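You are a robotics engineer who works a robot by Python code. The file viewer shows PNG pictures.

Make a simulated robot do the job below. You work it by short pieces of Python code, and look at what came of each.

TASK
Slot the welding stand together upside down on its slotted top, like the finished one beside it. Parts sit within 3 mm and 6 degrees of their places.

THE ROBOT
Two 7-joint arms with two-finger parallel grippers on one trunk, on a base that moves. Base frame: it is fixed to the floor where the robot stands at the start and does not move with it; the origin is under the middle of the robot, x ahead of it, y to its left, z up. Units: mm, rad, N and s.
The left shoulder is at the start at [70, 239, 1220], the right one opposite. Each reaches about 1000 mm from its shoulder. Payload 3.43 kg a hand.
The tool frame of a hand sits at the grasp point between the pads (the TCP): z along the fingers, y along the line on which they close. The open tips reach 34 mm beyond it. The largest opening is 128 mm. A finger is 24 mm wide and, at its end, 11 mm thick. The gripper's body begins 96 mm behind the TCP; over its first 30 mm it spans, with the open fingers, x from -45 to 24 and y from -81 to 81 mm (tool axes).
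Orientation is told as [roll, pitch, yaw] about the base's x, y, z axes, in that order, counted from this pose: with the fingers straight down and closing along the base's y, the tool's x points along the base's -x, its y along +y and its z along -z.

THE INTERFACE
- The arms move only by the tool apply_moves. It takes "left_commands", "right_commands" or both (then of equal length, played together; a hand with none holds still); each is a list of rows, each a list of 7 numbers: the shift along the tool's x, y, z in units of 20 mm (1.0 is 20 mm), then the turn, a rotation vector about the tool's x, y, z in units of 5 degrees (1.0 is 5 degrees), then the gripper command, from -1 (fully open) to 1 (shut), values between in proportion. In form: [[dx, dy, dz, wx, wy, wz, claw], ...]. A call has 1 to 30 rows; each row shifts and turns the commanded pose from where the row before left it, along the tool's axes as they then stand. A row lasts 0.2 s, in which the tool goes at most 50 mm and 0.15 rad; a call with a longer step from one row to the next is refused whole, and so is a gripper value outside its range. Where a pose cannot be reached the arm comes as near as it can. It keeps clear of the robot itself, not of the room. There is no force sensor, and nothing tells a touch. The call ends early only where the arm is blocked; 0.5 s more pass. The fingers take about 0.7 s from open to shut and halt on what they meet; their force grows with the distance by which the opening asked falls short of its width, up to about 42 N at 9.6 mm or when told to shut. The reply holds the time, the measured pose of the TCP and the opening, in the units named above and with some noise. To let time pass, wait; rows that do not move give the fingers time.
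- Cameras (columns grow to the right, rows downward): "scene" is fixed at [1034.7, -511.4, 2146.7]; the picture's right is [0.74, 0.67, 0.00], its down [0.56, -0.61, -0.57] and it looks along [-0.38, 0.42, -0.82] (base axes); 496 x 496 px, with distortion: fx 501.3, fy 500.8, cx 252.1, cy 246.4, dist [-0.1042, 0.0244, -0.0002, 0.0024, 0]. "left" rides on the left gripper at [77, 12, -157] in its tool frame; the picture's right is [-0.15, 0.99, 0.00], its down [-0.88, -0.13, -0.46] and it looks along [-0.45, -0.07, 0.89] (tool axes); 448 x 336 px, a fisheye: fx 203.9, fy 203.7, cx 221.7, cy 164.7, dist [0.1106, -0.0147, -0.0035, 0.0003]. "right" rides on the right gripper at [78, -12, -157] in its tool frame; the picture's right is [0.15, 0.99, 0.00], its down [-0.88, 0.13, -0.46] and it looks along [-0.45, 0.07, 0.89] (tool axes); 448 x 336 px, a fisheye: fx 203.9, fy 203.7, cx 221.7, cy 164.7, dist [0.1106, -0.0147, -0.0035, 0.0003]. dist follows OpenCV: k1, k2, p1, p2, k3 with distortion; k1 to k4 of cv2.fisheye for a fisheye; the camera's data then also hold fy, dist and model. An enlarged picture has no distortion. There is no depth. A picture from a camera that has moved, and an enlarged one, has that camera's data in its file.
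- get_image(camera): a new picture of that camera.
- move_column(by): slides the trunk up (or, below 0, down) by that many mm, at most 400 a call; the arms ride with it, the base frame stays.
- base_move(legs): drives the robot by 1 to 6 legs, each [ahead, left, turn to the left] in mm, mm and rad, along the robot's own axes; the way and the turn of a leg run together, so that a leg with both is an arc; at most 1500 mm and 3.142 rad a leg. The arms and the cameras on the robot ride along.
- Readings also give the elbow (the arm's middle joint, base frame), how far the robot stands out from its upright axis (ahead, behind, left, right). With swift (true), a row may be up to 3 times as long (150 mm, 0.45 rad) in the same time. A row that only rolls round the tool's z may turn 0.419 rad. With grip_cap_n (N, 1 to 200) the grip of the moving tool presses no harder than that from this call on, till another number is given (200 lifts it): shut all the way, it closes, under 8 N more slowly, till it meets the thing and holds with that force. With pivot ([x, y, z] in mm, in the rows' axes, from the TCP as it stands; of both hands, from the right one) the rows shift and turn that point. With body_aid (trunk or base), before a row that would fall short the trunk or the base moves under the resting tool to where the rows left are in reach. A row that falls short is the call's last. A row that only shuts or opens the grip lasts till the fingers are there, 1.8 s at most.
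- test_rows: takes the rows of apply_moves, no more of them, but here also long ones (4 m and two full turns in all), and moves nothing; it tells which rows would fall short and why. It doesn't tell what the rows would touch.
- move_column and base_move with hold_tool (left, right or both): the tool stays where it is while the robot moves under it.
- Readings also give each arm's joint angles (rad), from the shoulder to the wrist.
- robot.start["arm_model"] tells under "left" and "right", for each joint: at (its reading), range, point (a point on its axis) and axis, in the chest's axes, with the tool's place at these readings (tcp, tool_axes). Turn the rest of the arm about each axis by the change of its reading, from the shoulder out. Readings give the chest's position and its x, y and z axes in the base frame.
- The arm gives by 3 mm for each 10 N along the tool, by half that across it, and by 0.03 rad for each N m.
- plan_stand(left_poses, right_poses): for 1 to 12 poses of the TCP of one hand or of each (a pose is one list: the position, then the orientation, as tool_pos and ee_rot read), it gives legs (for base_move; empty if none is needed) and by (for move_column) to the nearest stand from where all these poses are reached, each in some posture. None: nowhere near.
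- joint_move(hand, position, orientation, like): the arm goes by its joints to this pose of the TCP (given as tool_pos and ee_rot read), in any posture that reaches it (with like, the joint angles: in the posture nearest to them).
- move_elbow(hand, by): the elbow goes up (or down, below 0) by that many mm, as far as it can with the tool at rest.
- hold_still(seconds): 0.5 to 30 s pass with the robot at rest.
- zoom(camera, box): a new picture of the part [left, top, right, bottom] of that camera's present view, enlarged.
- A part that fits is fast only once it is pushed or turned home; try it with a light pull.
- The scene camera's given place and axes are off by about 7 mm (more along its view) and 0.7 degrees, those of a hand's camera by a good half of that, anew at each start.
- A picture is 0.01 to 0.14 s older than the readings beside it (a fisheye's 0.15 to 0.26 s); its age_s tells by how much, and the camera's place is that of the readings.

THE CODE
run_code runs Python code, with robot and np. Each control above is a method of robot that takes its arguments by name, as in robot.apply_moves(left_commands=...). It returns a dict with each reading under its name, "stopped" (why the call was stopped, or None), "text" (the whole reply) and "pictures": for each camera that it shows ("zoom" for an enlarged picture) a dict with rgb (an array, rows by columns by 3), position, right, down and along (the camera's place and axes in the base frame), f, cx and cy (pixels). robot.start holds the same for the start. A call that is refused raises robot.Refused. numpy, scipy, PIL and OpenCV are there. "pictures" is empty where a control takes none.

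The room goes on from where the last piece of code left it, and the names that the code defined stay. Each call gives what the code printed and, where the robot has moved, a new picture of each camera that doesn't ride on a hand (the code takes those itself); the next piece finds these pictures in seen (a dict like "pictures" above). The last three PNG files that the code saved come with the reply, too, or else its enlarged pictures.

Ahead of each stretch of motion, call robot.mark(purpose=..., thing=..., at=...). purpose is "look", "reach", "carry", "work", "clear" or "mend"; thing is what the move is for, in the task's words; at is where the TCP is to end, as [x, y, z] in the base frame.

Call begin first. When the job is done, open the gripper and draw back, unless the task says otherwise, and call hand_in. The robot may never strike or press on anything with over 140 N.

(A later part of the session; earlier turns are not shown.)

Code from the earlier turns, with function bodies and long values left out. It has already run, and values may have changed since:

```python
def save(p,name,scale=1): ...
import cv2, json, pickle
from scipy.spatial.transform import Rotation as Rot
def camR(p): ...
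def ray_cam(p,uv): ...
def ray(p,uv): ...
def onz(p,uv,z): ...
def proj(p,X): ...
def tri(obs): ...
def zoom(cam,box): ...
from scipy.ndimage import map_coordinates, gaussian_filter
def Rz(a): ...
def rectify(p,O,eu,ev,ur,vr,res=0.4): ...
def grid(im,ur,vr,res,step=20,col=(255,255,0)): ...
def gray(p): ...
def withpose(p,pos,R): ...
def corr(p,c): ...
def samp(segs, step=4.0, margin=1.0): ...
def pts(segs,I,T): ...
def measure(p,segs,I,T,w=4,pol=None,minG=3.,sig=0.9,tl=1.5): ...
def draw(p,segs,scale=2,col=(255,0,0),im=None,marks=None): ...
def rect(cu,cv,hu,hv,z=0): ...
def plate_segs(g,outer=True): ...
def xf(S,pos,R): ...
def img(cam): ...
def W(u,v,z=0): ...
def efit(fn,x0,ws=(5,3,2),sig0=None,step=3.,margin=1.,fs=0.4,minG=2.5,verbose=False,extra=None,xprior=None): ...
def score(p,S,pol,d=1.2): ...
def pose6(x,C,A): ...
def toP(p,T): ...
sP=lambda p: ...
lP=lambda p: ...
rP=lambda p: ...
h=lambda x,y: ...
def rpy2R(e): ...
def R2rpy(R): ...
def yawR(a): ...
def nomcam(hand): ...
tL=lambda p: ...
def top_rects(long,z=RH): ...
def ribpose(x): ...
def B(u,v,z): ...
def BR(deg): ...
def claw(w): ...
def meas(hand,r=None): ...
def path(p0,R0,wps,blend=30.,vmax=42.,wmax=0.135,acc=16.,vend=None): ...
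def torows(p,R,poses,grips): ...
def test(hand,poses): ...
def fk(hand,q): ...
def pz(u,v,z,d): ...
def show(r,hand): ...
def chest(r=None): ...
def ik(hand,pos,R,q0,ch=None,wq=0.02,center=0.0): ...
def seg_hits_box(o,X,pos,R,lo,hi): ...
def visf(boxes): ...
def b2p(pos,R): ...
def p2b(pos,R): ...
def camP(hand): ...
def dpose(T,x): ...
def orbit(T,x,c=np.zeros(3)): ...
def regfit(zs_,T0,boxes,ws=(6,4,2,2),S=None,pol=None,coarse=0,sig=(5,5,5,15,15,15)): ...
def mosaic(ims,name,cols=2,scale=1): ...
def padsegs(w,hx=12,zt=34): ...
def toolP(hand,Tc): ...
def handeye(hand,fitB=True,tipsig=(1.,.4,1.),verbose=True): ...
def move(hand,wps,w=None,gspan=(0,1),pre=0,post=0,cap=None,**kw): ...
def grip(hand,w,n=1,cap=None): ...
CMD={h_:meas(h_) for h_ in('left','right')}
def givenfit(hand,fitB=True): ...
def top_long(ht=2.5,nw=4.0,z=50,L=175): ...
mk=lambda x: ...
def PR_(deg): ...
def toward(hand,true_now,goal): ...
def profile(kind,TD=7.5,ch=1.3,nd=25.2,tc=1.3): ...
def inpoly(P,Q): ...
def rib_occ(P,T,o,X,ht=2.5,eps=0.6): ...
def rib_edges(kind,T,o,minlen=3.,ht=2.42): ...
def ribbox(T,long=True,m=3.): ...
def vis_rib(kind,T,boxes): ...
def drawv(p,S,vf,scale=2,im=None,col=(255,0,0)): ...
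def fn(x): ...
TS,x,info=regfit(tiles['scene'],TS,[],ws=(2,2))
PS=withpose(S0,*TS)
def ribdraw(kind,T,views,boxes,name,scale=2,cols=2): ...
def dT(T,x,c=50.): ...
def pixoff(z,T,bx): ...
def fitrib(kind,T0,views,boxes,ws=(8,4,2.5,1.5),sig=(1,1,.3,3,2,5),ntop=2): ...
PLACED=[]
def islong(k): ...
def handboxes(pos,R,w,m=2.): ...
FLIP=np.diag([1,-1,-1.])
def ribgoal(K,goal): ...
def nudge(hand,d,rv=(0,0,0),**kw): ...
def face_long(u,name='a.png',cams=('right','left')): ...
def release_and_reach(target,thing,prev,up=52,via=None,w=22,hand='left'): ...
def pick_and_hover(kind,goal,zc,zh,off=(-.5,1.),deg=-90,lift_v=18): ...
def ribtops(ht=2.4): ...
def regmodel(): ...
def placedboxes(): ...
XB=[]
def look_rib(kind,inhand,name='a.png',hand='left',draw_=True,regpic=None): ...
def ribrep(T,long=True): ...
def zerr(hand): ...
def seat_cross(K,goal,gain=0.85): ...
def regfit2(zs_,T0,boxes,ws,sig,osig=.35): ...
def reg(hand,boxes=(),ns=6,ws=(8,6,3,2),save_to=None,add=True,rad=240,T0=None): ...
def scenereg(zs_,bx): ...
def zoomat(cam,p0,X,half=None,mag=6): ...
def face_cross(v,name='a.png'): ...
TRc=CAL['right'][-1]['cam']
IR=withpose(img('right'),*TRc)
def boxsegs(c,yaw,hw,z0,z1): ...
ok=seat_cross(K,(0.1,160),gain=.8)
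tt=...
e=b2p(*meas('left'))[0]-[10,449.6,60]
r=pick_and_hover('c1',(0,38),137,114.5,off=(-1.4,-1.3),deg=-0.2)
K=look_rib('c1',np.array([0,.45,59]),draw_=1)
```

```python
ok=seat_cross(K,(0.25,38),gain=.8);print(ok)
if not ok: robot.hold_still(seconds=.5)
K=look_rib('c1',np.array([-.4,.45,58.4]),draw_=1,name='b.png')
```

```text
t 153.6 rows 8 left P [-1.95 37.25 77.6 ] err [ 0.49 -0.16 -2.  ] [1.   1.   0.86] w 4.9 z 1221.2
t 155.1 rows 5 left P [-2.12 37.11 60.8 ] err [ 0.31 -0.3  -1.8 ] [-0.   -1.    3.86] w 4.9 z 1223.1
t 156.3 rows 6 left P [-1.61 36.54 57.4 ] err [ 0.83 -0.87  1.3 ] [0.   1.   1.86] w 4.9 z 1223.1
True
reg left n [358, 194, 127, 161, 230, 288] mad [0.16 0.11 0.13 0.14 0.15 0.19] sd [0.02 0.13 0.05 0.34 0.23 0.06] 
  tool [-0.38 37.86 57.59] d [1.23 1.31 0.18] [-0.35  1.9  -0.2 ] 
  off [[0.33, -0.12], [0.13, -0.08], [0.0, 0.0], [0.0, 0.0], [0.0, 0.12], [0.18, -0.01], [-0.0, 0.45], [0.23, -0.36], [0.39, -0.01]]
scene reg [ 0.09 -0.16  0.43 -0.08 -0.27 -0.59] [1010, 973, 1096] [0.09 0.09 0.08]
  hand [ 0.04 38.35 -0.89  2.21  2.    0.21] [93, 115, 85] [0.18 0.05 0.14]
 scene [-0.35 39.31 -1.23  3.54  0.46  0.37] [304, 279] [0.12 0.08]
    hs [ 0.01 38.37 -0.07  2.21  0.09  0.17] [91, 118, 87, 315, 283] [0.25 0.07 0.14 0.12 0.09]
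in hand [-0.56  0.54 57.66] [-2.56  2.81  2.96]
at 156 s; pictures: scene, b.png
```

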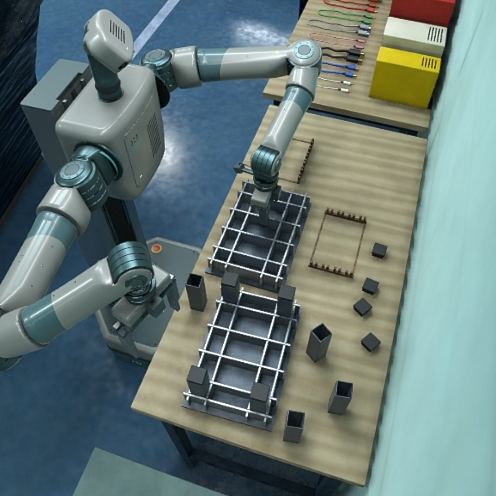

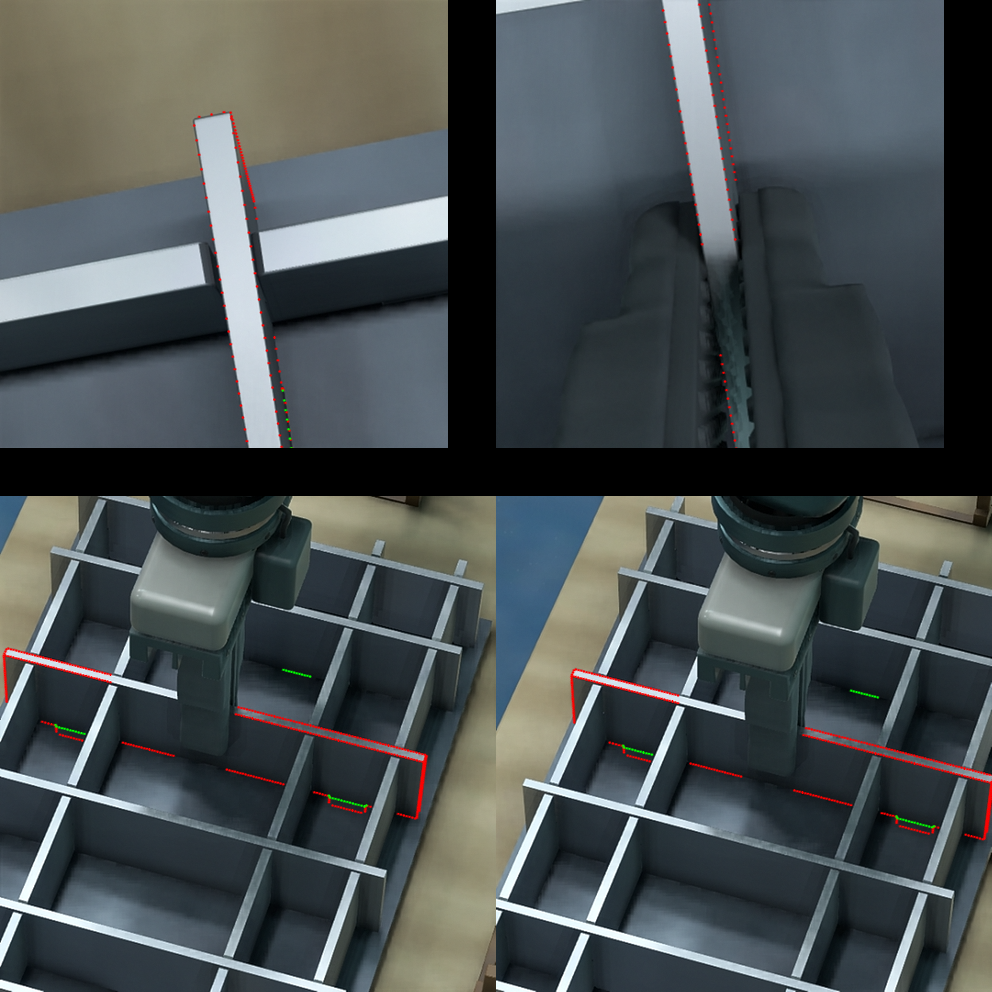

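```python
PLACED.append(('c1',(np.array([0,38,0.]),Rz(np.pi))))
LEG0=dict(L1=(-95,-290,5),L2=(255,-326,48),L3=(344,-455,15),L4=(257.5,-558.5,9.4))
CAP0=dict(C1=(367,52,0),C2=(364,-83,-5),C3=(355,-158,-40),C4=(397,-259,-38))
ZL={k:withpose(zoomat('scene',PS,[[v[0],v[1],60]]),*TS) for k,v in LEG0.items()}
ZC={k:withpose(zoomat('scene',PS,[[v[0],v[1],5]],half=20),*TS) for k,v in CAP0.items()}
mosaic([draw(ZL[k],boxsegs(v,v[2],20,-8,132),1) for k,v in LEG0.items()],'a.png')
mosaic([draw(ZC[k],boxsegs(v,v[2],20,8,16),1) for k,v in CAP0.items()],'b.png')
zc1=withpose(zoomat('right',IR,[[364,-83,5]],half=12),*TRc);zc2=withpose(zoomat('right',IR,[[367,52,5]],half=12),*TRc)
mosaic([zc1['rgb'],zc2['rgb']],'c.png')
```

```text
at 156 s; pictures: a.png, b.png, c.png
```

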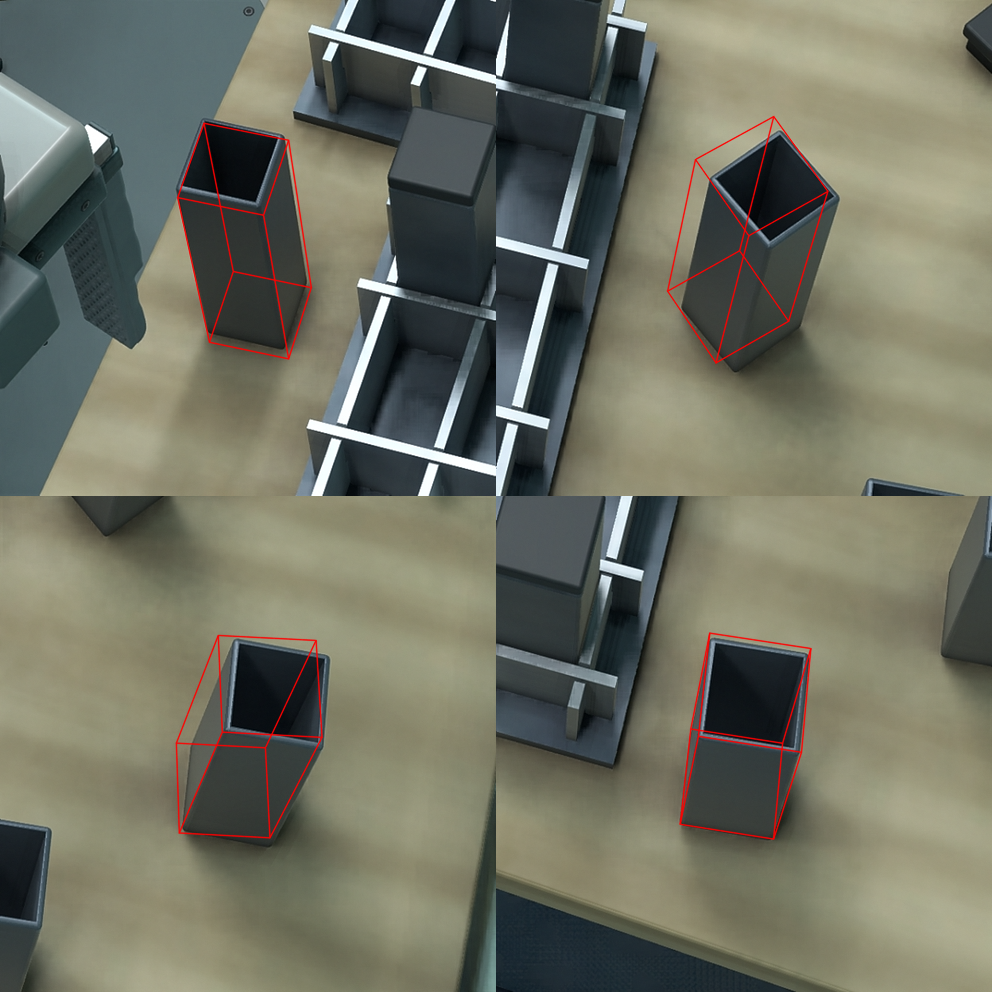

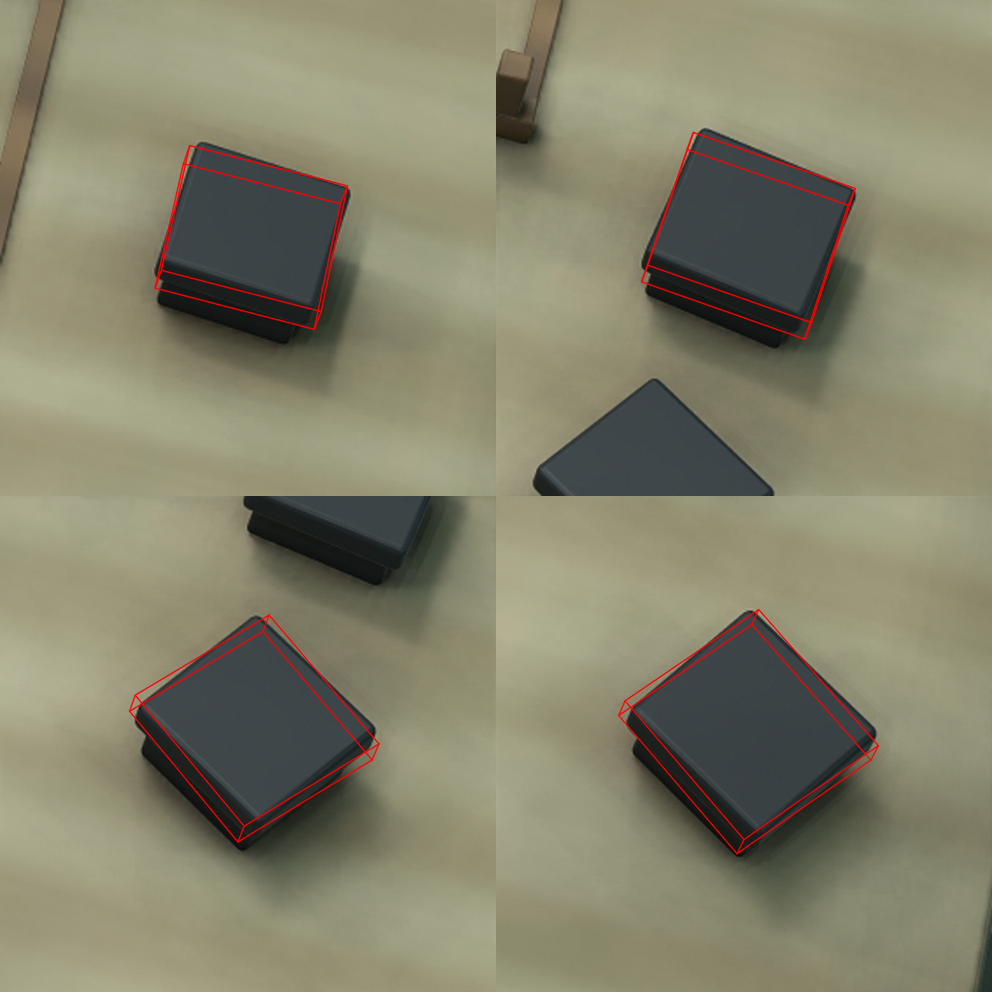

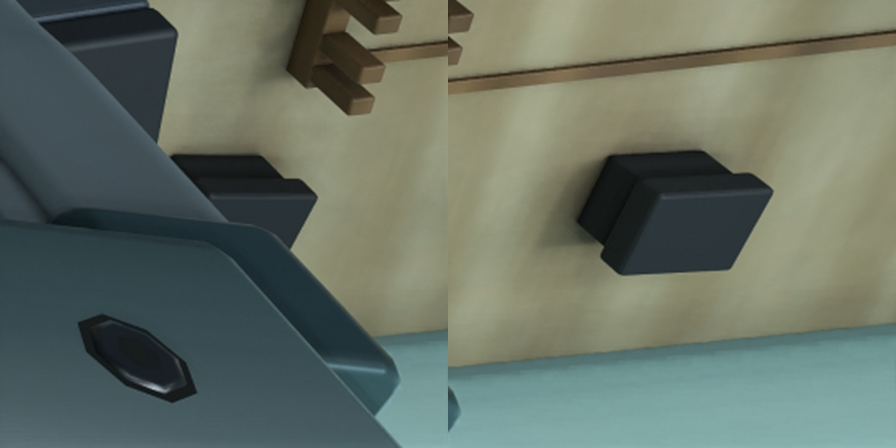

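```python
def rbox_sil(T,o,hw,z0,z1,r,trim=2.5):
    """silhouette segments (world) of a rounded box; oriented so that the image normal points outward"""
    c=(np.array(o)-T[0])@T[1];cen=np.array([0,0,(z0+z1)/2]);H=np.array([hw,hw,(z1-z0)/2])-r;S=[];ids=[]
    for ax in range(3):
        i,j=[k for k in range(3) if k!=ax]
        for si in(-1,1):
            for sj in(-1,1):
                m=cen.copy();m[i]+=si*H[i];m[j]+=sj*H[j];e=np.eye(3)[ax]
                v=c-m;v[ax]=0;n=np.cross(e,v);n/=np.linalg.norm(n)
                if n[i]*si+n[j]*sj<0: n=-n
                if n[i]*si<-1e-9 or n[j]*sj<-1e-9: continue
                L=max(H[ax]-trim+r,1.);a,b=m+r*n-L*e,m+r*n+L*e
                if np.cross(b-a,c-m)@n<0: a,b=b,a
                S.append([a,b]);ids.append((ax,si,sj))
    return xf(np.array(S),*T),ids
def rbox_edge(T,o,hw,z0,z1,r,ids,trim=2.5):
    c=(np.array(o)-T[0])@T[1];cen=np.array([0,0,(z0+z1)/2]);H=np.array([hw,hw,(z1-z0)/2])-r;S=[]
    for ax,si,sj in ids:
        i,j=[k for k in range(3) if k!=ax];m=cen.copy();m[i]+=si*H[i];m[j]+=sj*H[j];e=np.eye(3)[ax]
        v=c-m;v[ax]=0;n=np.cross(e,v);n/=np.linalg.norm(n)
        if n[i]*si+n[j]*sj<0: n=-n
        L=max(H[ax]-trim+r,1.);a,b=m+r*n-L*e,m+r*n+L*e
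        if np.cross(b-a,c-m)@n<0: a,b=b,a
        S.append([a,b])
    return xf(np.array(S),*T)
LG=dict(hw=20,H=140,r=1.5,hi=17.5)
def legT(u,v,yaw,z=-8.): return np.array([u,v,z],float),Rz(np.radians(yaw))
def leg_view(p,T,g,ids,boxes=None,pol_out=1):
    S=rbox_edge(T,p['position'],g['hw'],0,g['H'],g['r'],ids);Si=xf(np.array(rect(0,0,g['hi'],g['hi'],g['H']-.3)),*T)
    return (p,np.concatenate([S,Si]),np.r_[np.full(len(S),pol_out),np.ones(4)],visf(boxes) if boxes else None)
LEG0=dict(L1=(-97,-287.5,7),L2=(260,-329,49),L3=(349,-453,4),L4=(257,-560,8))
ks=list(LEG0);IDS={k:rbox_sil(legT(*LEG0[k]),PS['position'],20,0,140,1.5)[1] for k in ks}
def fn(x):
    g=dict(zip(LG,x[12:16]));return [leg_view(ZL[k],legT(*x[3*i:3*i+3],z=x[16]),g,IDS[k]) for i,k in enumerate(ks)]
x,info=efit(fn,np.r_[np.array([LEG0[k] for k in ks]).ravel(),list(LG.values()),-8],ws=(8,5,3,2),sig0=[5]*12+[.05,2,.3,1,.1],verbose=True,step=2);print(x[:12].reshape(4,3),x[12:]);xleg=x
mosaic([draw(v[0],v[1],1) for v in fn(x)],'a.png')
CG=dict(hw=20,hf=8,hp=18,pw=17,r=1.5)
def cap_view(p,T,g,ids,idp,boxes=()):
    S=rbox_edge(T,p['position'],g['hw'],g['hp'],g['hp']+g['hf'],g['r'],ids);Sp=rbox_edge(T,p['position'],g['pw'],0,g['hp']+2,g['r'],idp)
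    own=[(T[0],T[1],[-g['hw']+.8,-g['hw']+.8,g['hp']+.3],[g['hw']-.8,g['hw']-.8,g['hp']+g['hf']-.8])]
    def vf(p,X):
        ok=visf(list(boxes)+own)(p,X)
        # flange edges seen against the plug give no outline
        o=np.array(p['position']);Xf=X+(X-o)/np.linalg.norm(X-o,axis=1)[:,None]*60
        fl=((X-T[0])@T[1])[:,2]>g['hp']-.1
        return ok&~(fl&seg_hits_box(o,Xf,T[0],T[1],[-g['pw']-.5]*2+[-.5],[g['pw']+.5]*2+[g['hp']]))
    return (p,np.concatenate([S,Sp]),np.ones(len(S)+len(Sp)),vf)
def capids(T,o,g): return rbox_sil(T,o,g['hw'],g['hp'],g['hp']+g['hf'],g['r'])[1],[i for i in rbox_sil(T,o,g['pw'],0,g['hp']+2,g['r'])[1] if i[0]==2 or i[2]<0]
CAP0=dict(C1=(368,52,-3),C2=(364.5,-82.5,-8),C3=(355,-159,-35),C4=(397,-260,-34));kc=list(CAP0)
IDC={k:capids(legT(*CAP0[k]),PS['position'],CG) for k in kc}
def fn(x):
    g=dict(zip(CG,x[12:17]));return [cap_view(ZC[k],legT(*x[3*i:3*i+3]),g,*IDC[k]) for i,k in enumerate(kc)]
x,info=efit(fn,np.r_[np.array([CAP0[k] for k in kc]).ravel(),list(CG.values())],ws=(10,6,3,2),sig0=[5]*12+[.05,1,2,1,.3],verbose=True,step=1.5);print(x[:12].reshape(4,3),x[12:],info['sd'][12:]);xcap=x
mosaic([drawv(v[0],v[1],v[3],1) for v in fn(x)],'b.png')
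```

```text
n [256, 258, 235, 232] mad [0.07 0.08 0.08 0.12]
[[ -97.84 -286.83    4.19]
 [ 261.76 -329.67   53.57]
 [ 347.85 -456.65    7.03]
 [ 257.4  -559.73    8.38]] [ 19.96 140.35   2.18  17.5   -8.  ]
n [82, 82, 84, 72] mad [0.08 0.06 0.08 0.08]
[[ 367.14   54.02   -4.27]
 [ 363.85  -80.9    -9.22]
 [ 355.34 -156.97  -33.52]
 [ 397.72 -257.76  -32.74]] [19.97  8.93 14.76 17.11  1.55] [0.01 0.34 0.24 0.04 0.16]
at 156 s; pictures: a.png, b.png
```

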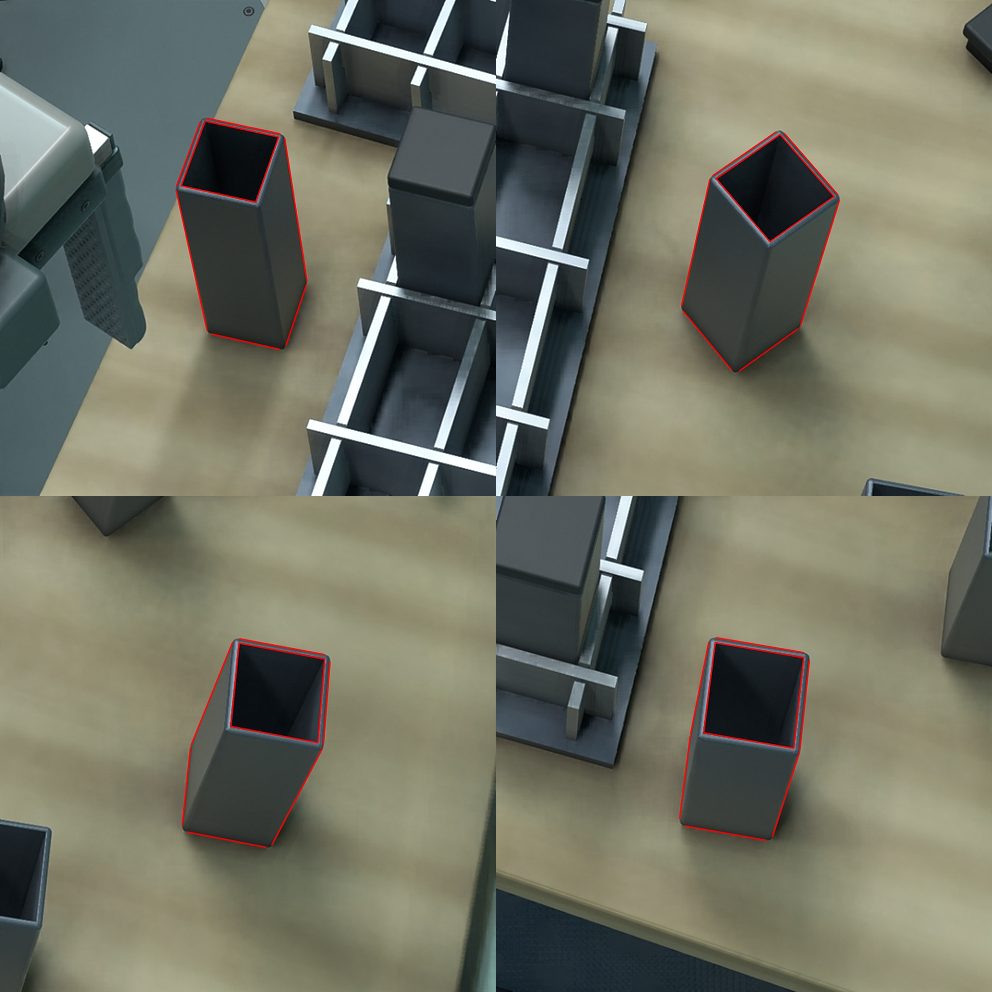

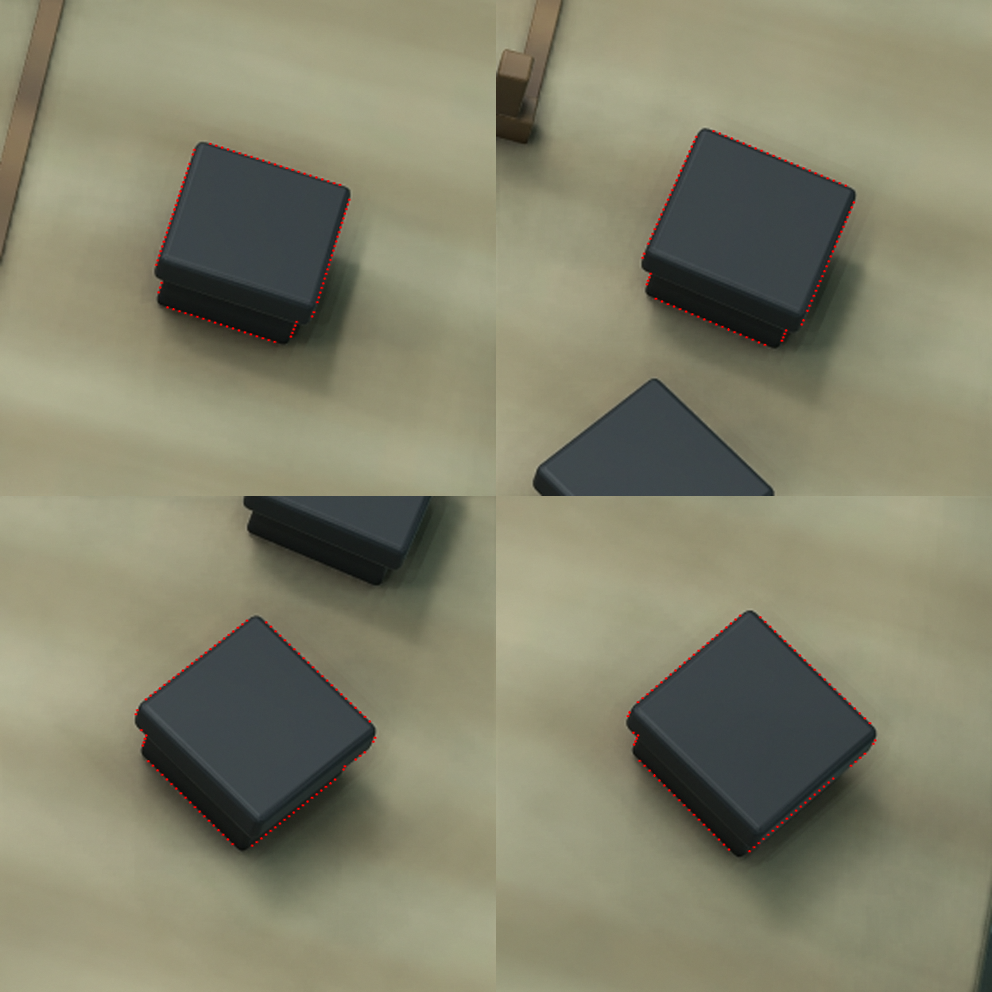

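```python
LG=dict(hw=20,H=140,r=2.1,hi=17.5);CG=dict(hw=20,hf=8.3,hp=15.3,pw=17.1,r=1.5)
LEG=dict(zip(ks,xleg[:12].reshape(4,3)));CAP=dict(zip(kc,xcap[:12].reshape(4,3)))
u,v,a=LEG['L1'];tg=(B(u-1.5,v-1.5,135),BR(a-.17))
tt=test('left',[(B(0,38,112),BR(0)),(B(u,v,190),BR(a)),tg,(B(u,v,210),BR(a)),(B(-77,-137,210),BR(0)),(B(-77,-137,138),BR(0))]);print(tt);assert 'every row' in tt
robot.mark(purpose='clear',thing='cross rib',at=B(0,38,112).tolist())
grip('left',22)
robot.mark(purpose='reach',thing='leg',at=tg[0].tolist())
p,R=CMD['left']
r=move('left',[(p+[0,0,62],R,20),(B(-72,-195,190),BR(a)),(tg[0]+[0,0,55],tg[1]),tg+(14,)],w=60,gspan=(1,2),blend=[18,30,18],post=3)
save(img('left'),'a.png',2)
```

```text
every row is in reach
t 156.9 grip 21.8 P [-2.43 36.92 53.3 ] err [ 0.01 -0.49 -2.8 ] [2.   0.99 1.86] None
t 161.4 rows 21 left P [-100.1  -287.38  132.5 ] err [-0.76  0.96 -2.5 ] [ 2.07 -0.86  0.16] w 59.7 z 1220.8
at 161 s; pictures: scene, a.png
```

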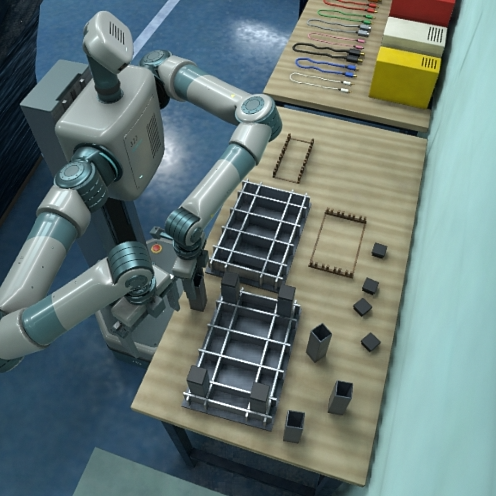

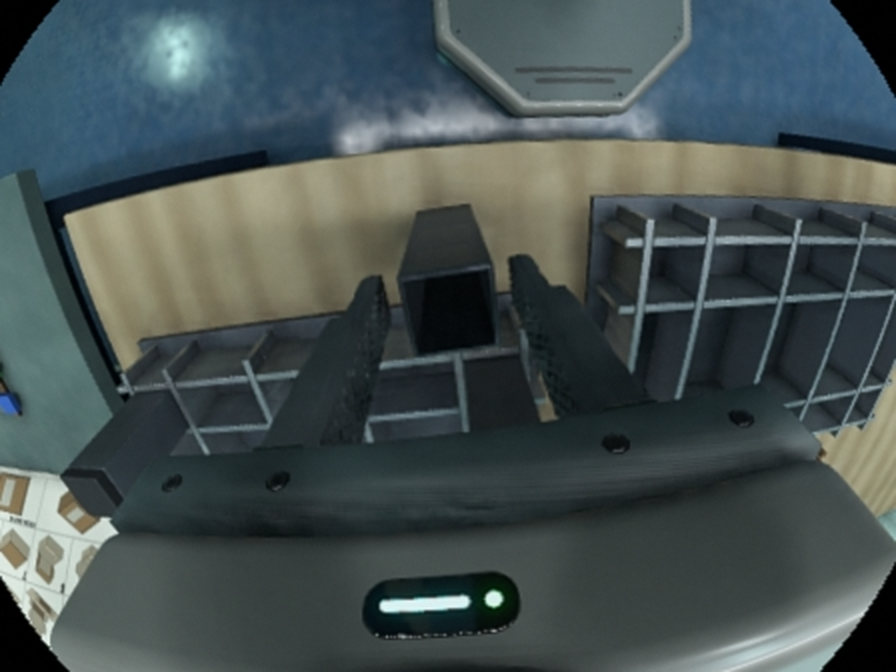

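```python
XB[:]=XB[:2]
LEGS_IN=[]
def legbox(T,m=2.,z1=140): return (T[0],T[1],[-20-m,-20-m,-m],[20+m,20+m,z1+m])
def legrep(T,deg):
    return np.r_[T[0],Rot.from_matrix(T[1]@Rz(np.radians(deg+180)).T).as_rotvec()*1e3]
def fitleg(T0,views,boxes,ws=(10,5,3,2),sig=(1,1,.3,5,5,5)):
    x=np.zeros(6);IDs=[rbox_sil(T0,p['position'],20,0,140,LG['r'])[1] for p in views]
    x,info=efit(lambda x:[leg_view(p,dT(T0,x,125),LG,i,boxes,0) for p,i in zip(views,IDs)],x,ws=ws,sig0=sig,step=1.5,margin=.5,minG=1.5)
    return dT(T0,x,125),info,IDs
def look_leg(hand,inhand,deg,name='a.png',regpic=None,others=()):
    m=b2p(*meas(hand));Tg=(m[0]+m[1]@inhand,m[1]@FLIP)
    T,I,zs_=reg(hand,boxes=[legbox(Tg,4)],save_to=regpic)
    tp=toolP(hand,T);Tg=(tp[0]+tp[1]@inhand,tp[1]@FLIP);hb=handboxes(*tp,40)+placedboxes()+XB
    vh=[withpose(zoomat(hand,I,[Tg[0]+Tg[1]@[x_,0,z_]]),*T) for x_,z_ in((20,10),(0,140))]
    vs=[zoomat('scene',PS,[Tg[0]+[0,0,50]])]
    Ts=scenereg(vs+[zoomat('scene',PS,[[0,0,25]])],hb+[legbox(Tg,4)]);vs=[withpose(z,*Ts) for z in vs];out={}
    for nm,V in dict(hand=vh,scene=vs,hs=vh+vs).items():
        Tq,info,IDs=fitleg(Tg,V,hb,sig=(1,1,.3,5,5,5) if nm!='hs' else (1,1,1,5,5,5));out[nm]=Tq
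        print('%6s'%nm,legrep(Tq,deg),info['n'],np.round(info['mad'],2))
    ih=tp[1].T@(Tq[0]-tp[0]);print('in hand',ih,Rot.from_matrix((tp[1]@FLIP).T@Tq[1]).as_rotvec()*1e3)
    ims=[]
    for p,i in zip(vh+vs,IDs):
        v=leg_view(p,Tq,LG,i,hb);im=drawv(p,v[1],v[3],2);ims.append(drawv(p,ribtops(),visf(hb+[legbox(Tq,0)]),2,im=im,col=(0,255,0)))
    mosaic(ims,name,3,.75)
    return dict(tool=tp,leg=Tq,out=out,vh=vh,vs=vs,hb=hb,cam=T,I=I,ih=ih)
grip('left',0)
robot.mark(purpose='carry',thing='leg',at=B(-76.7,-136.7,141).tolist())
p,R=b2p(*CMD['left'])
r=move('left',[p2b(np.r_[p[:2],216],R)+(20,),(B(-78.2,-138,216),BR(-.17)),(B(-78.2,-138,197),BR(-.17),12)],blend=[16,12],post=4,vmax=34,acc=12)
K=look_leg('left',np.array([0,.45,141.]),0,regpic='b.png')
```

```text
t 162.3 grip 39.4 P [-100.2  -287.11  132.6 ] err [-0.86  1.22 -2.4 ] [1.92 1.14 0.16] None
t 165.6 rows 16 left P [ -76.3  -139.65  194.  ] err [ 1.9  -1.65 -3.  ] [1.   1.   1.37] w 39.4 z 1217.2
reg left n [110, 186, 68, 349, 391, 221] mad [0.23 0.16 0.28 0.21 0.16 0.18] sd [0.02 0.04 0.09 0.34 0.31 0.12] 
  tool [ -75.72 -138.88  195.03] d [0.58 0.77 1.02] [-4.09 -1.42 -0.28] 
  off [[0.23, -0.16], [0.06, -0.11], [0.27, -0.22], [0.0, -0.0], [0.18, -0.1], [0.03, -0.13], [0.47, -0.04], [0.04, -0.56], [0.0, 0.0], [0.02, 0.08]]
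scene reg [-0.   -0.09  0.09  0.08 -0.06 -0.52] [466, 1220] [0.08 0.07]
  hand [ -78.63 -137.83   54.33    4.93    8.94    1.25] [211, 148] [0.62 0.28]
 scene [ -75.91 -141.04   53.87  -14.53   -5.68    4.82] [192] [0.25]
    hs [ -77.29 -138.38   53.42    0.63    2.11   -1.31] [221, 166, 207] [0.32 0.78 0.28]
in hand [  1.63   0.93 141.6 ] [-3.72 -2.53  0.56]
at 166 s; pictures: scene, b.png
```

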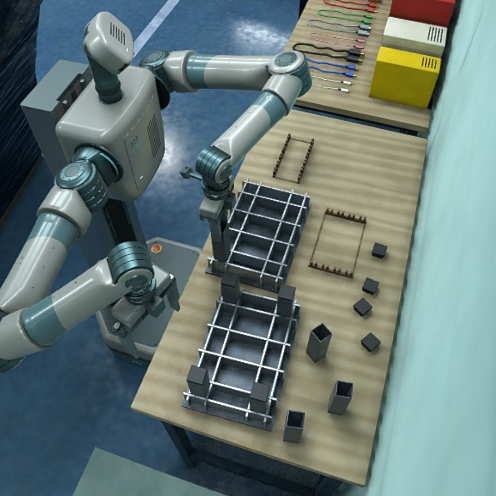

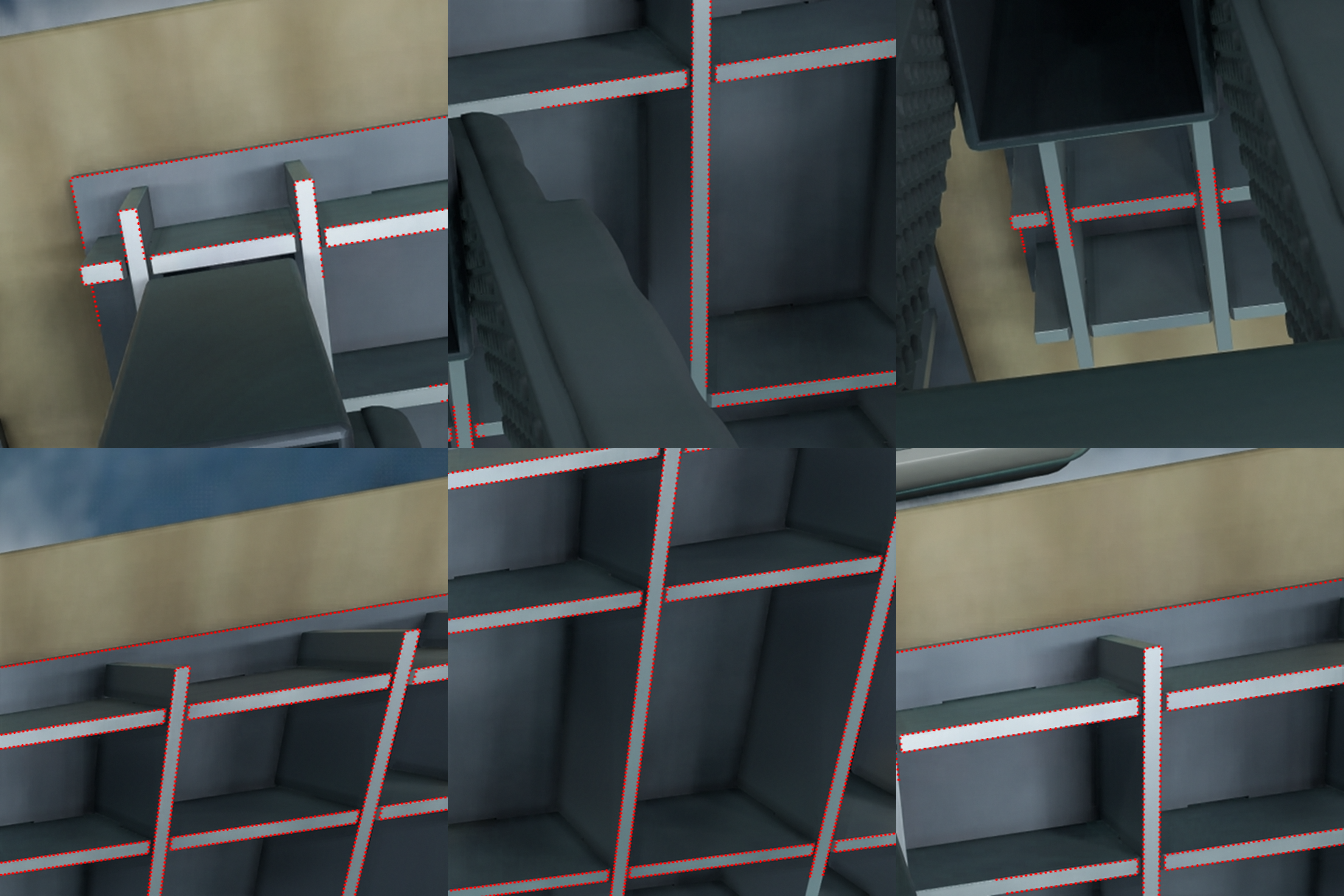

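View /workdir/runs/start0/a.png

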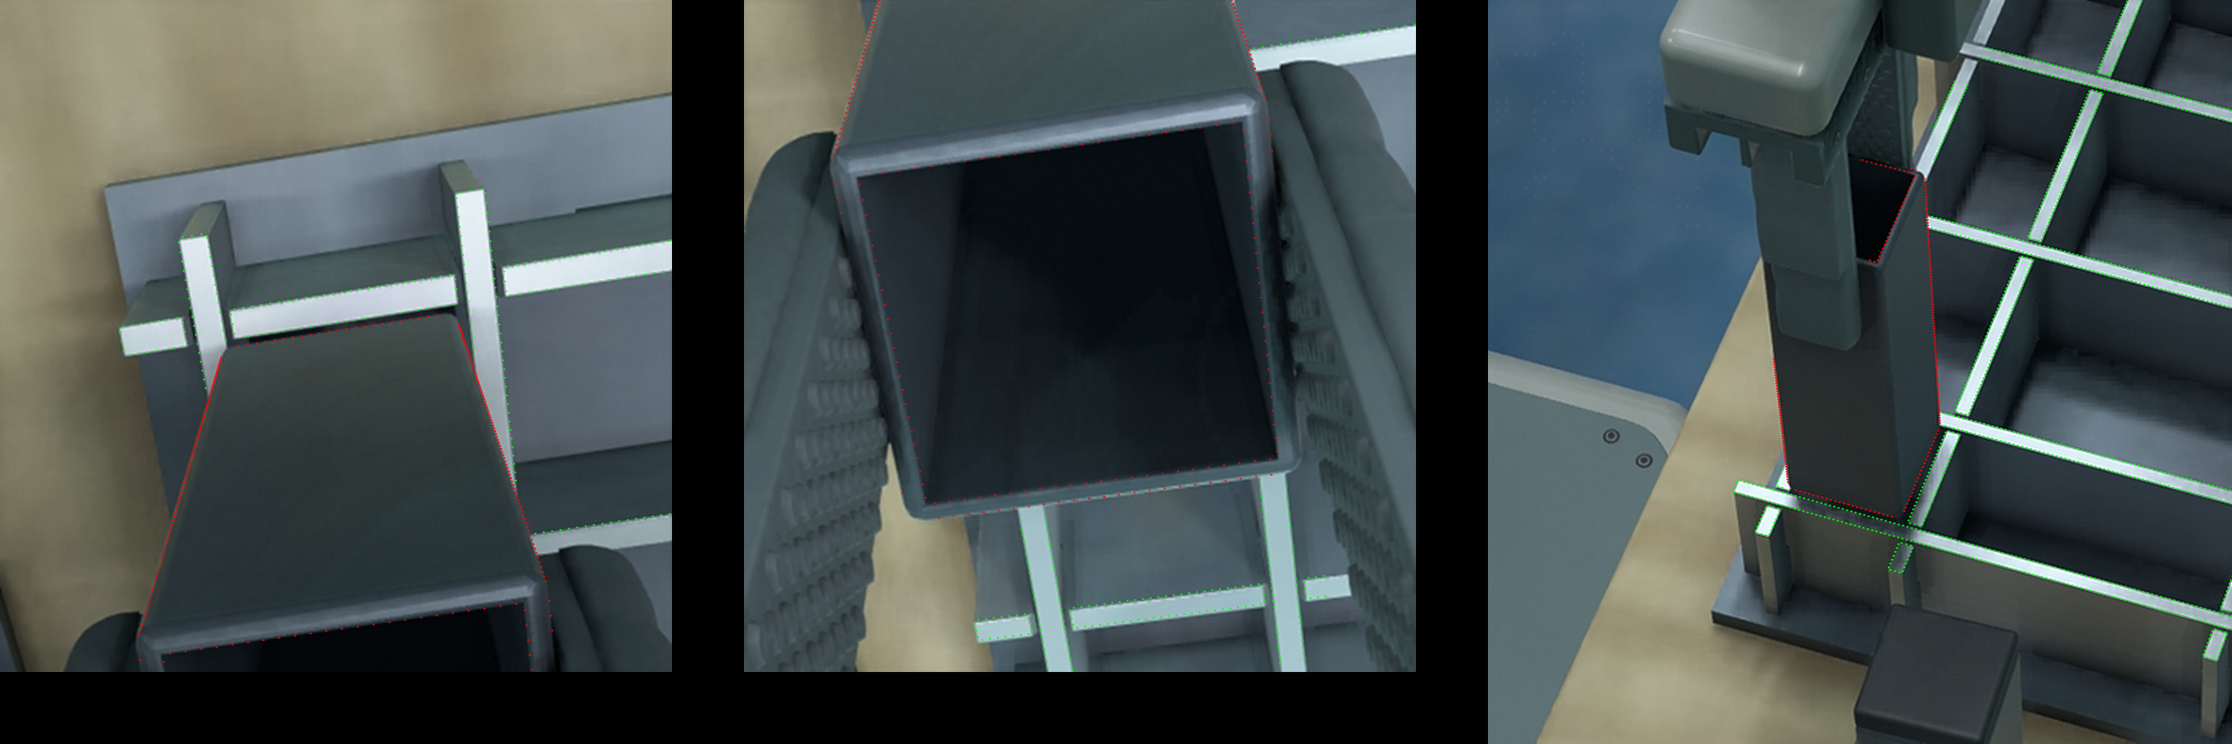

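```python
def logp(p):
    q=dict(p);q['g']=60*np.log(gaussian_filter(p['rgb'].astype(np.float32)@np.array([.3,.45,.25],np.float32),.5)+8)
    q['rgb']=np.clip(255*(p['rgb']/255.)**.55*1.1,0,255).astype(np.uint8);return q
vh=[logp(p) for p in K['vh']];vs=[logp(p) for p in K['vs']];hb=K['hb'];T0=K['leg']
IDs=[rbox_sil(T0,p['position'],20,0,140,2.1)[1] for p in vh+vs]
for nm,V,ii in(('hand',vh,IDs[:2]),('hs',vh+vs,IDs)):
    fn=lambda x:[leg_view(p,dT(T0,x,125),dict(hw=x[6],H=140,r=x[7],hi=x[8]),i,hb,0) for p,i in zip(V,ii)]
    x,info=efit(fn,[0,0,0,0,0,0,20,2.1,17.5],ws=(5,3,2),sig0=[1,1,.5,8,8,8,.03,.3,.3],step=1.5,margin=.5,minG=1.)
    print(nm,legrep(dT(T0,x,125),0),x[6:],info['n'],np.round(info['mad'],2))
    for v,(I_,T_,q,n),rs in zip(fn(x),info['M'],info['rs']): print('   ',[(int(k),int((I_==k).sum()),round(float(np.median(rs[I_==k])),2)) for k in np.unique(I_)])
print(IDs)
V=fn(x);ims=[]
for v,M in zip(V,info['M']):
    im=drawv(v[0],v[1],v[3],2)
    for m_ in M[2]: cv2.circle(im,tuple(np.round(((m_+.5)*2-.5)*16).astype(int)),10,(0,255,0),-1,cv2.LINE_AA,4)
    ims.append(im)
save(ims[0],'a.png');save(ims[1],'b.png');save(ims[2],'c.png')
```

```text
hand [ -78.72 -138.44   54.47    0.29    9.36   -1.5 ] [19.97  2.84 17.47] [216, 164] [0.29 0.21]
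    [(0, 3, 0.26), (1, 1, -0.78), (3, 22, -0.2), (4, 81, 0.16), (5, 83, 0.22), (6, 4, 0.63), (7, 22, -0.31)]
    [(0, 3, -0.21), (1, 18, -0.77), (2, 13, -0.29), (4, 13, -0.27), (5, 30, 0.66), (6, 21, 0.14), (7, 22, 0.08), (8, 22, 0.02), (9, 22, 0.02)]
hs [ -77.31 -138.37   53.16    1.14    3.63   -2.09] [20.06  2.42 17.58] [221, 163, 207] [0.23 0.31 0.35]
    [(0, 3, 0.04), (1, 1, -1.27), (3, 22, -0.11), (4, 81, 0.07), (5, 88, -1.01), (6, 4, 0.57), (7, 22, -0.2)]
    [(0, 3, -0.34), (1, 4, -1.02), (2, 22, -1.53), (4, 13, -0.74), (5, 34, 0.33), (6, 21, 0.06), (7, 22, 0.18), (8, 22, -0.38), (9, 22, 0.09)]
    [(0, 1, -0.15), (1, 21, -0.17), (2, 22, 0.13), (4, 84, -0.21), (5, 47, 0.43), (6, 8, 0.63), (8, 2, 0.45), (9, 22, 1.09)]
[[(0, -1, 1), (0, 1, 1), (1, -1, 1), (1, 1, -1), (2, 1, -1), (2, 1, 1)], [(0, -1, 1), (0, 1, 1), (1, -1, 1), (1, 1, -1), (2, 1, -1), (2, 1, 1)], [(0, -1, 1), (0, 1, -1), (1, -1, -1), (1, 1, 1), (2, -1, -1), (2, 1, 1)]]
at 166 s; pictures: a.png, b.png, c.png
```

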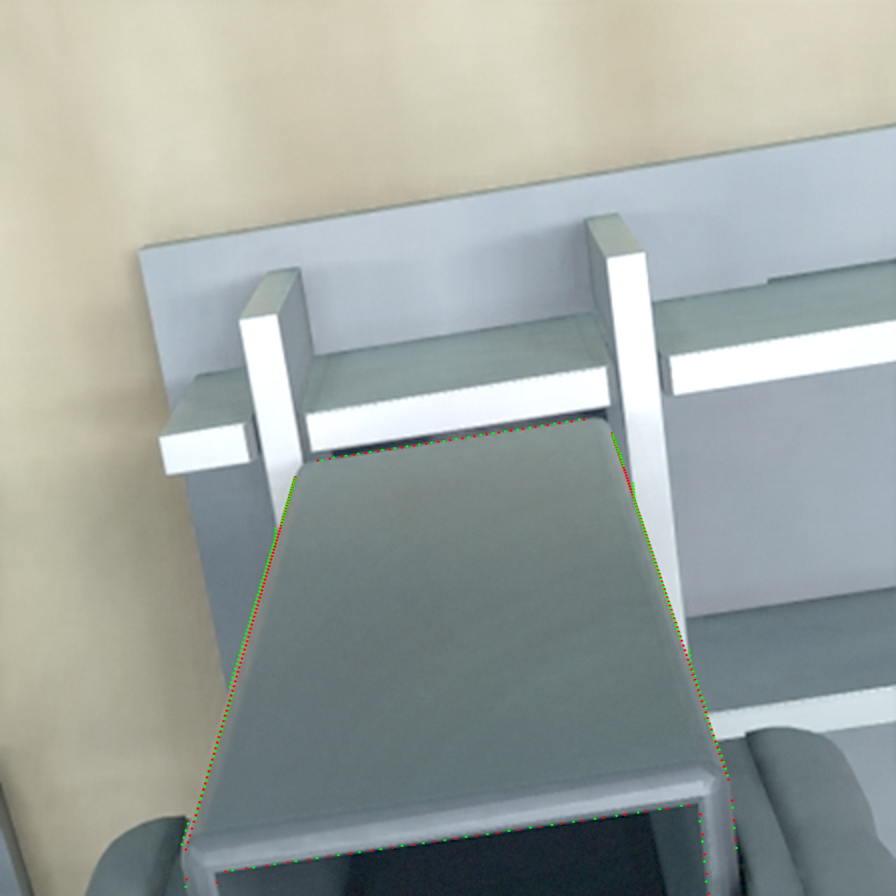

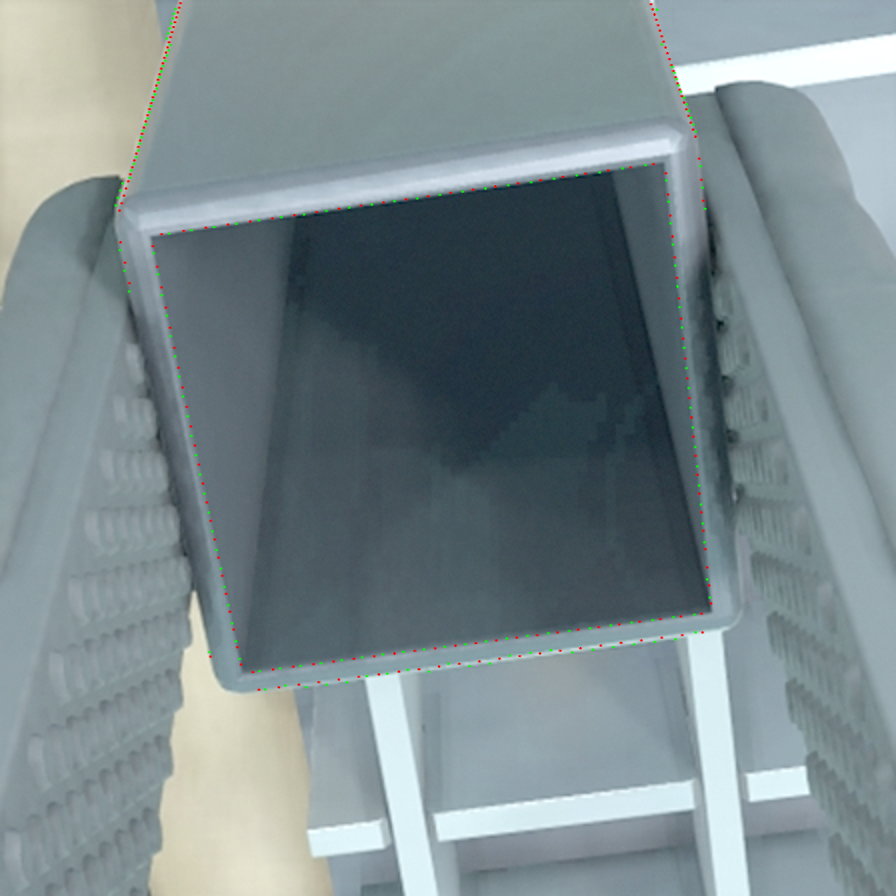

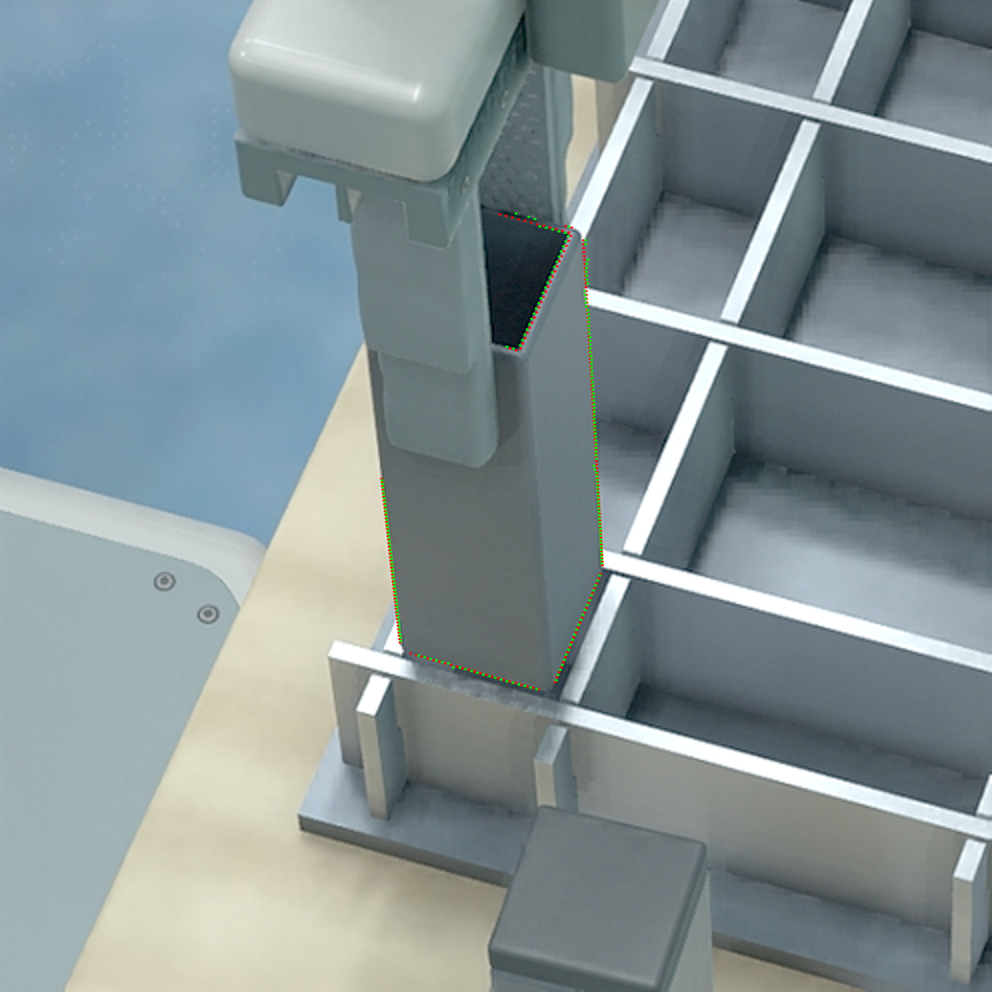

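```python
e0=zerr('left');p,R=b2p(*CMD['left']);R2=Rot.from_rotvec([0,-2e-3,1.5e-3]).as_matrix()@R;d=np.array([.3,1.25,0])
r=move('left',[p2b(p+d+[0,0,-1],R2),p2b(p+d+[0,0,-8.5],R2)],vmax=1.8,blend=0,post=1);print(e0,zerr('left'))
```

```text
t 168.1 rows 7 left P [ -78.42 -136.59  185.7 ] err [-0.52  0.16 -2.8 ] [-6.    1.01 -0.13] w 39.4 z 1217.2
-2.995742742394441 -2.7957427423943955
at 168 s; pictures: scene
```

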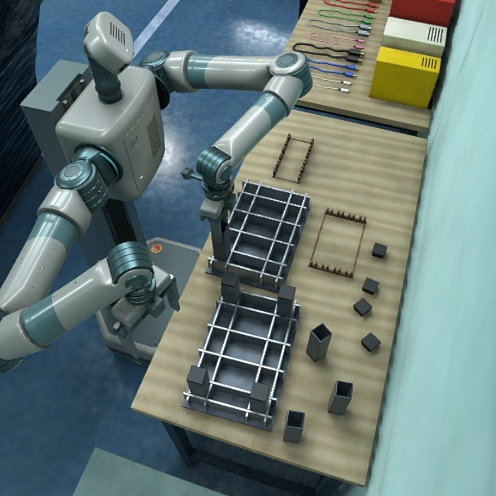

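```python
def push_leg(hand,z_now,e0):
    p,R=b2p(*CMD[hand])
    r=move(hand,[p2b(p+[0,0,18-z_now],R)],vmax=8)
    if zerr(hand)-e0>3: print('held');return False
    r=move(hand,[p2b(p+[0,0,3-z_now],R)+(7,),p2b(p+[0,0,-4.5-z_now],R)+(3,)],blend=0,post=3);return True
print(push_leg('left',44.9,e0))
def fitleg(T0,views,boxes,ws=(8,4,2.5,2),sig=(1,1,.3,5,5,5),zmin=-10):
    x=np.zeros(6);IDs=[rbox_sil(T0,p['position'],20,0,140,LG['r'])[1] for p in views];views=[logp(p) for p in views]
    x,info=efit(lambda x:[leg_view(p,dT(T0,x,125),LG,i,boxes,0) for p,i in zip(views,IDs)],x,ws=ws,sig0=sig,step=1.5,margin=.5,minG=1.2)
    return dT(T0,x,125),info,IDs
LG.update(r=2.4,hi=17.55)
_m=mosaic
def mosaic(ims,name,cols=2,scale=1):
    if cols==3 and scale==.75: scale=.6
    _m(ims,name,cols,scale)
K=look_leg('left',np.array([1.5,.8,141.6]),0)
```

```text
t 169.2 rows 4 left P [ -77.96 -136.8   160.7 ] err [-0.06 -0.05 -0.9 ] [-4.    2.01 -1.13] w 39.4 z 1217.2
t 170.8 rows 8 left P [ -77.15 -136.95  140.3 ] err [ 0.75 -0.2   1.2 ] [-1.    4.   -1.13] w 39.4 z 1218.6
True
reg left n [165, 118, 31, 278, 186, 84] mad [0.14 0.19 0.2  0.18 0.16 0.12] sd [0.02 0.04 0.09 0.48 0.33 0.13] 
  tool [ -75.59 -136.44  141.21] d [1.56 0.51 0.91] [-2.05 -1.41  0.86] 
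  off [[0.24, -0.23], [0.04, -0.15], [0.0, 0.0], [-0.0, 0.0], [0.3, 0.22], [0.16, -0.25], [0.61, 0.05], [-0.11, -0.57], [0.0, -0.0], [0.02, 0.02]]
scene reg [-0.03  0.13  0.07 -0.04 -0.17 -0.62] [418, 1195] [0.13 0.09]
  hand [ -77.82 -135.88    0.71    1.27    2.93    9.45] [144, 182] [0.21 0.47]
 scene [ -78.4  -134.35   -0.24   -4.78    6.54    2.17] [94] [0.08]
    hs [ -77.18 -135.94    0.26    1.08   -0.56    2.36] [144, 180, 100] [0.57 0.56 0.21]
in hand [  1.51   0.93 140.95] [-4.12  1.15  4.1 ]
at 171 s; pictures: scene, a.png
```

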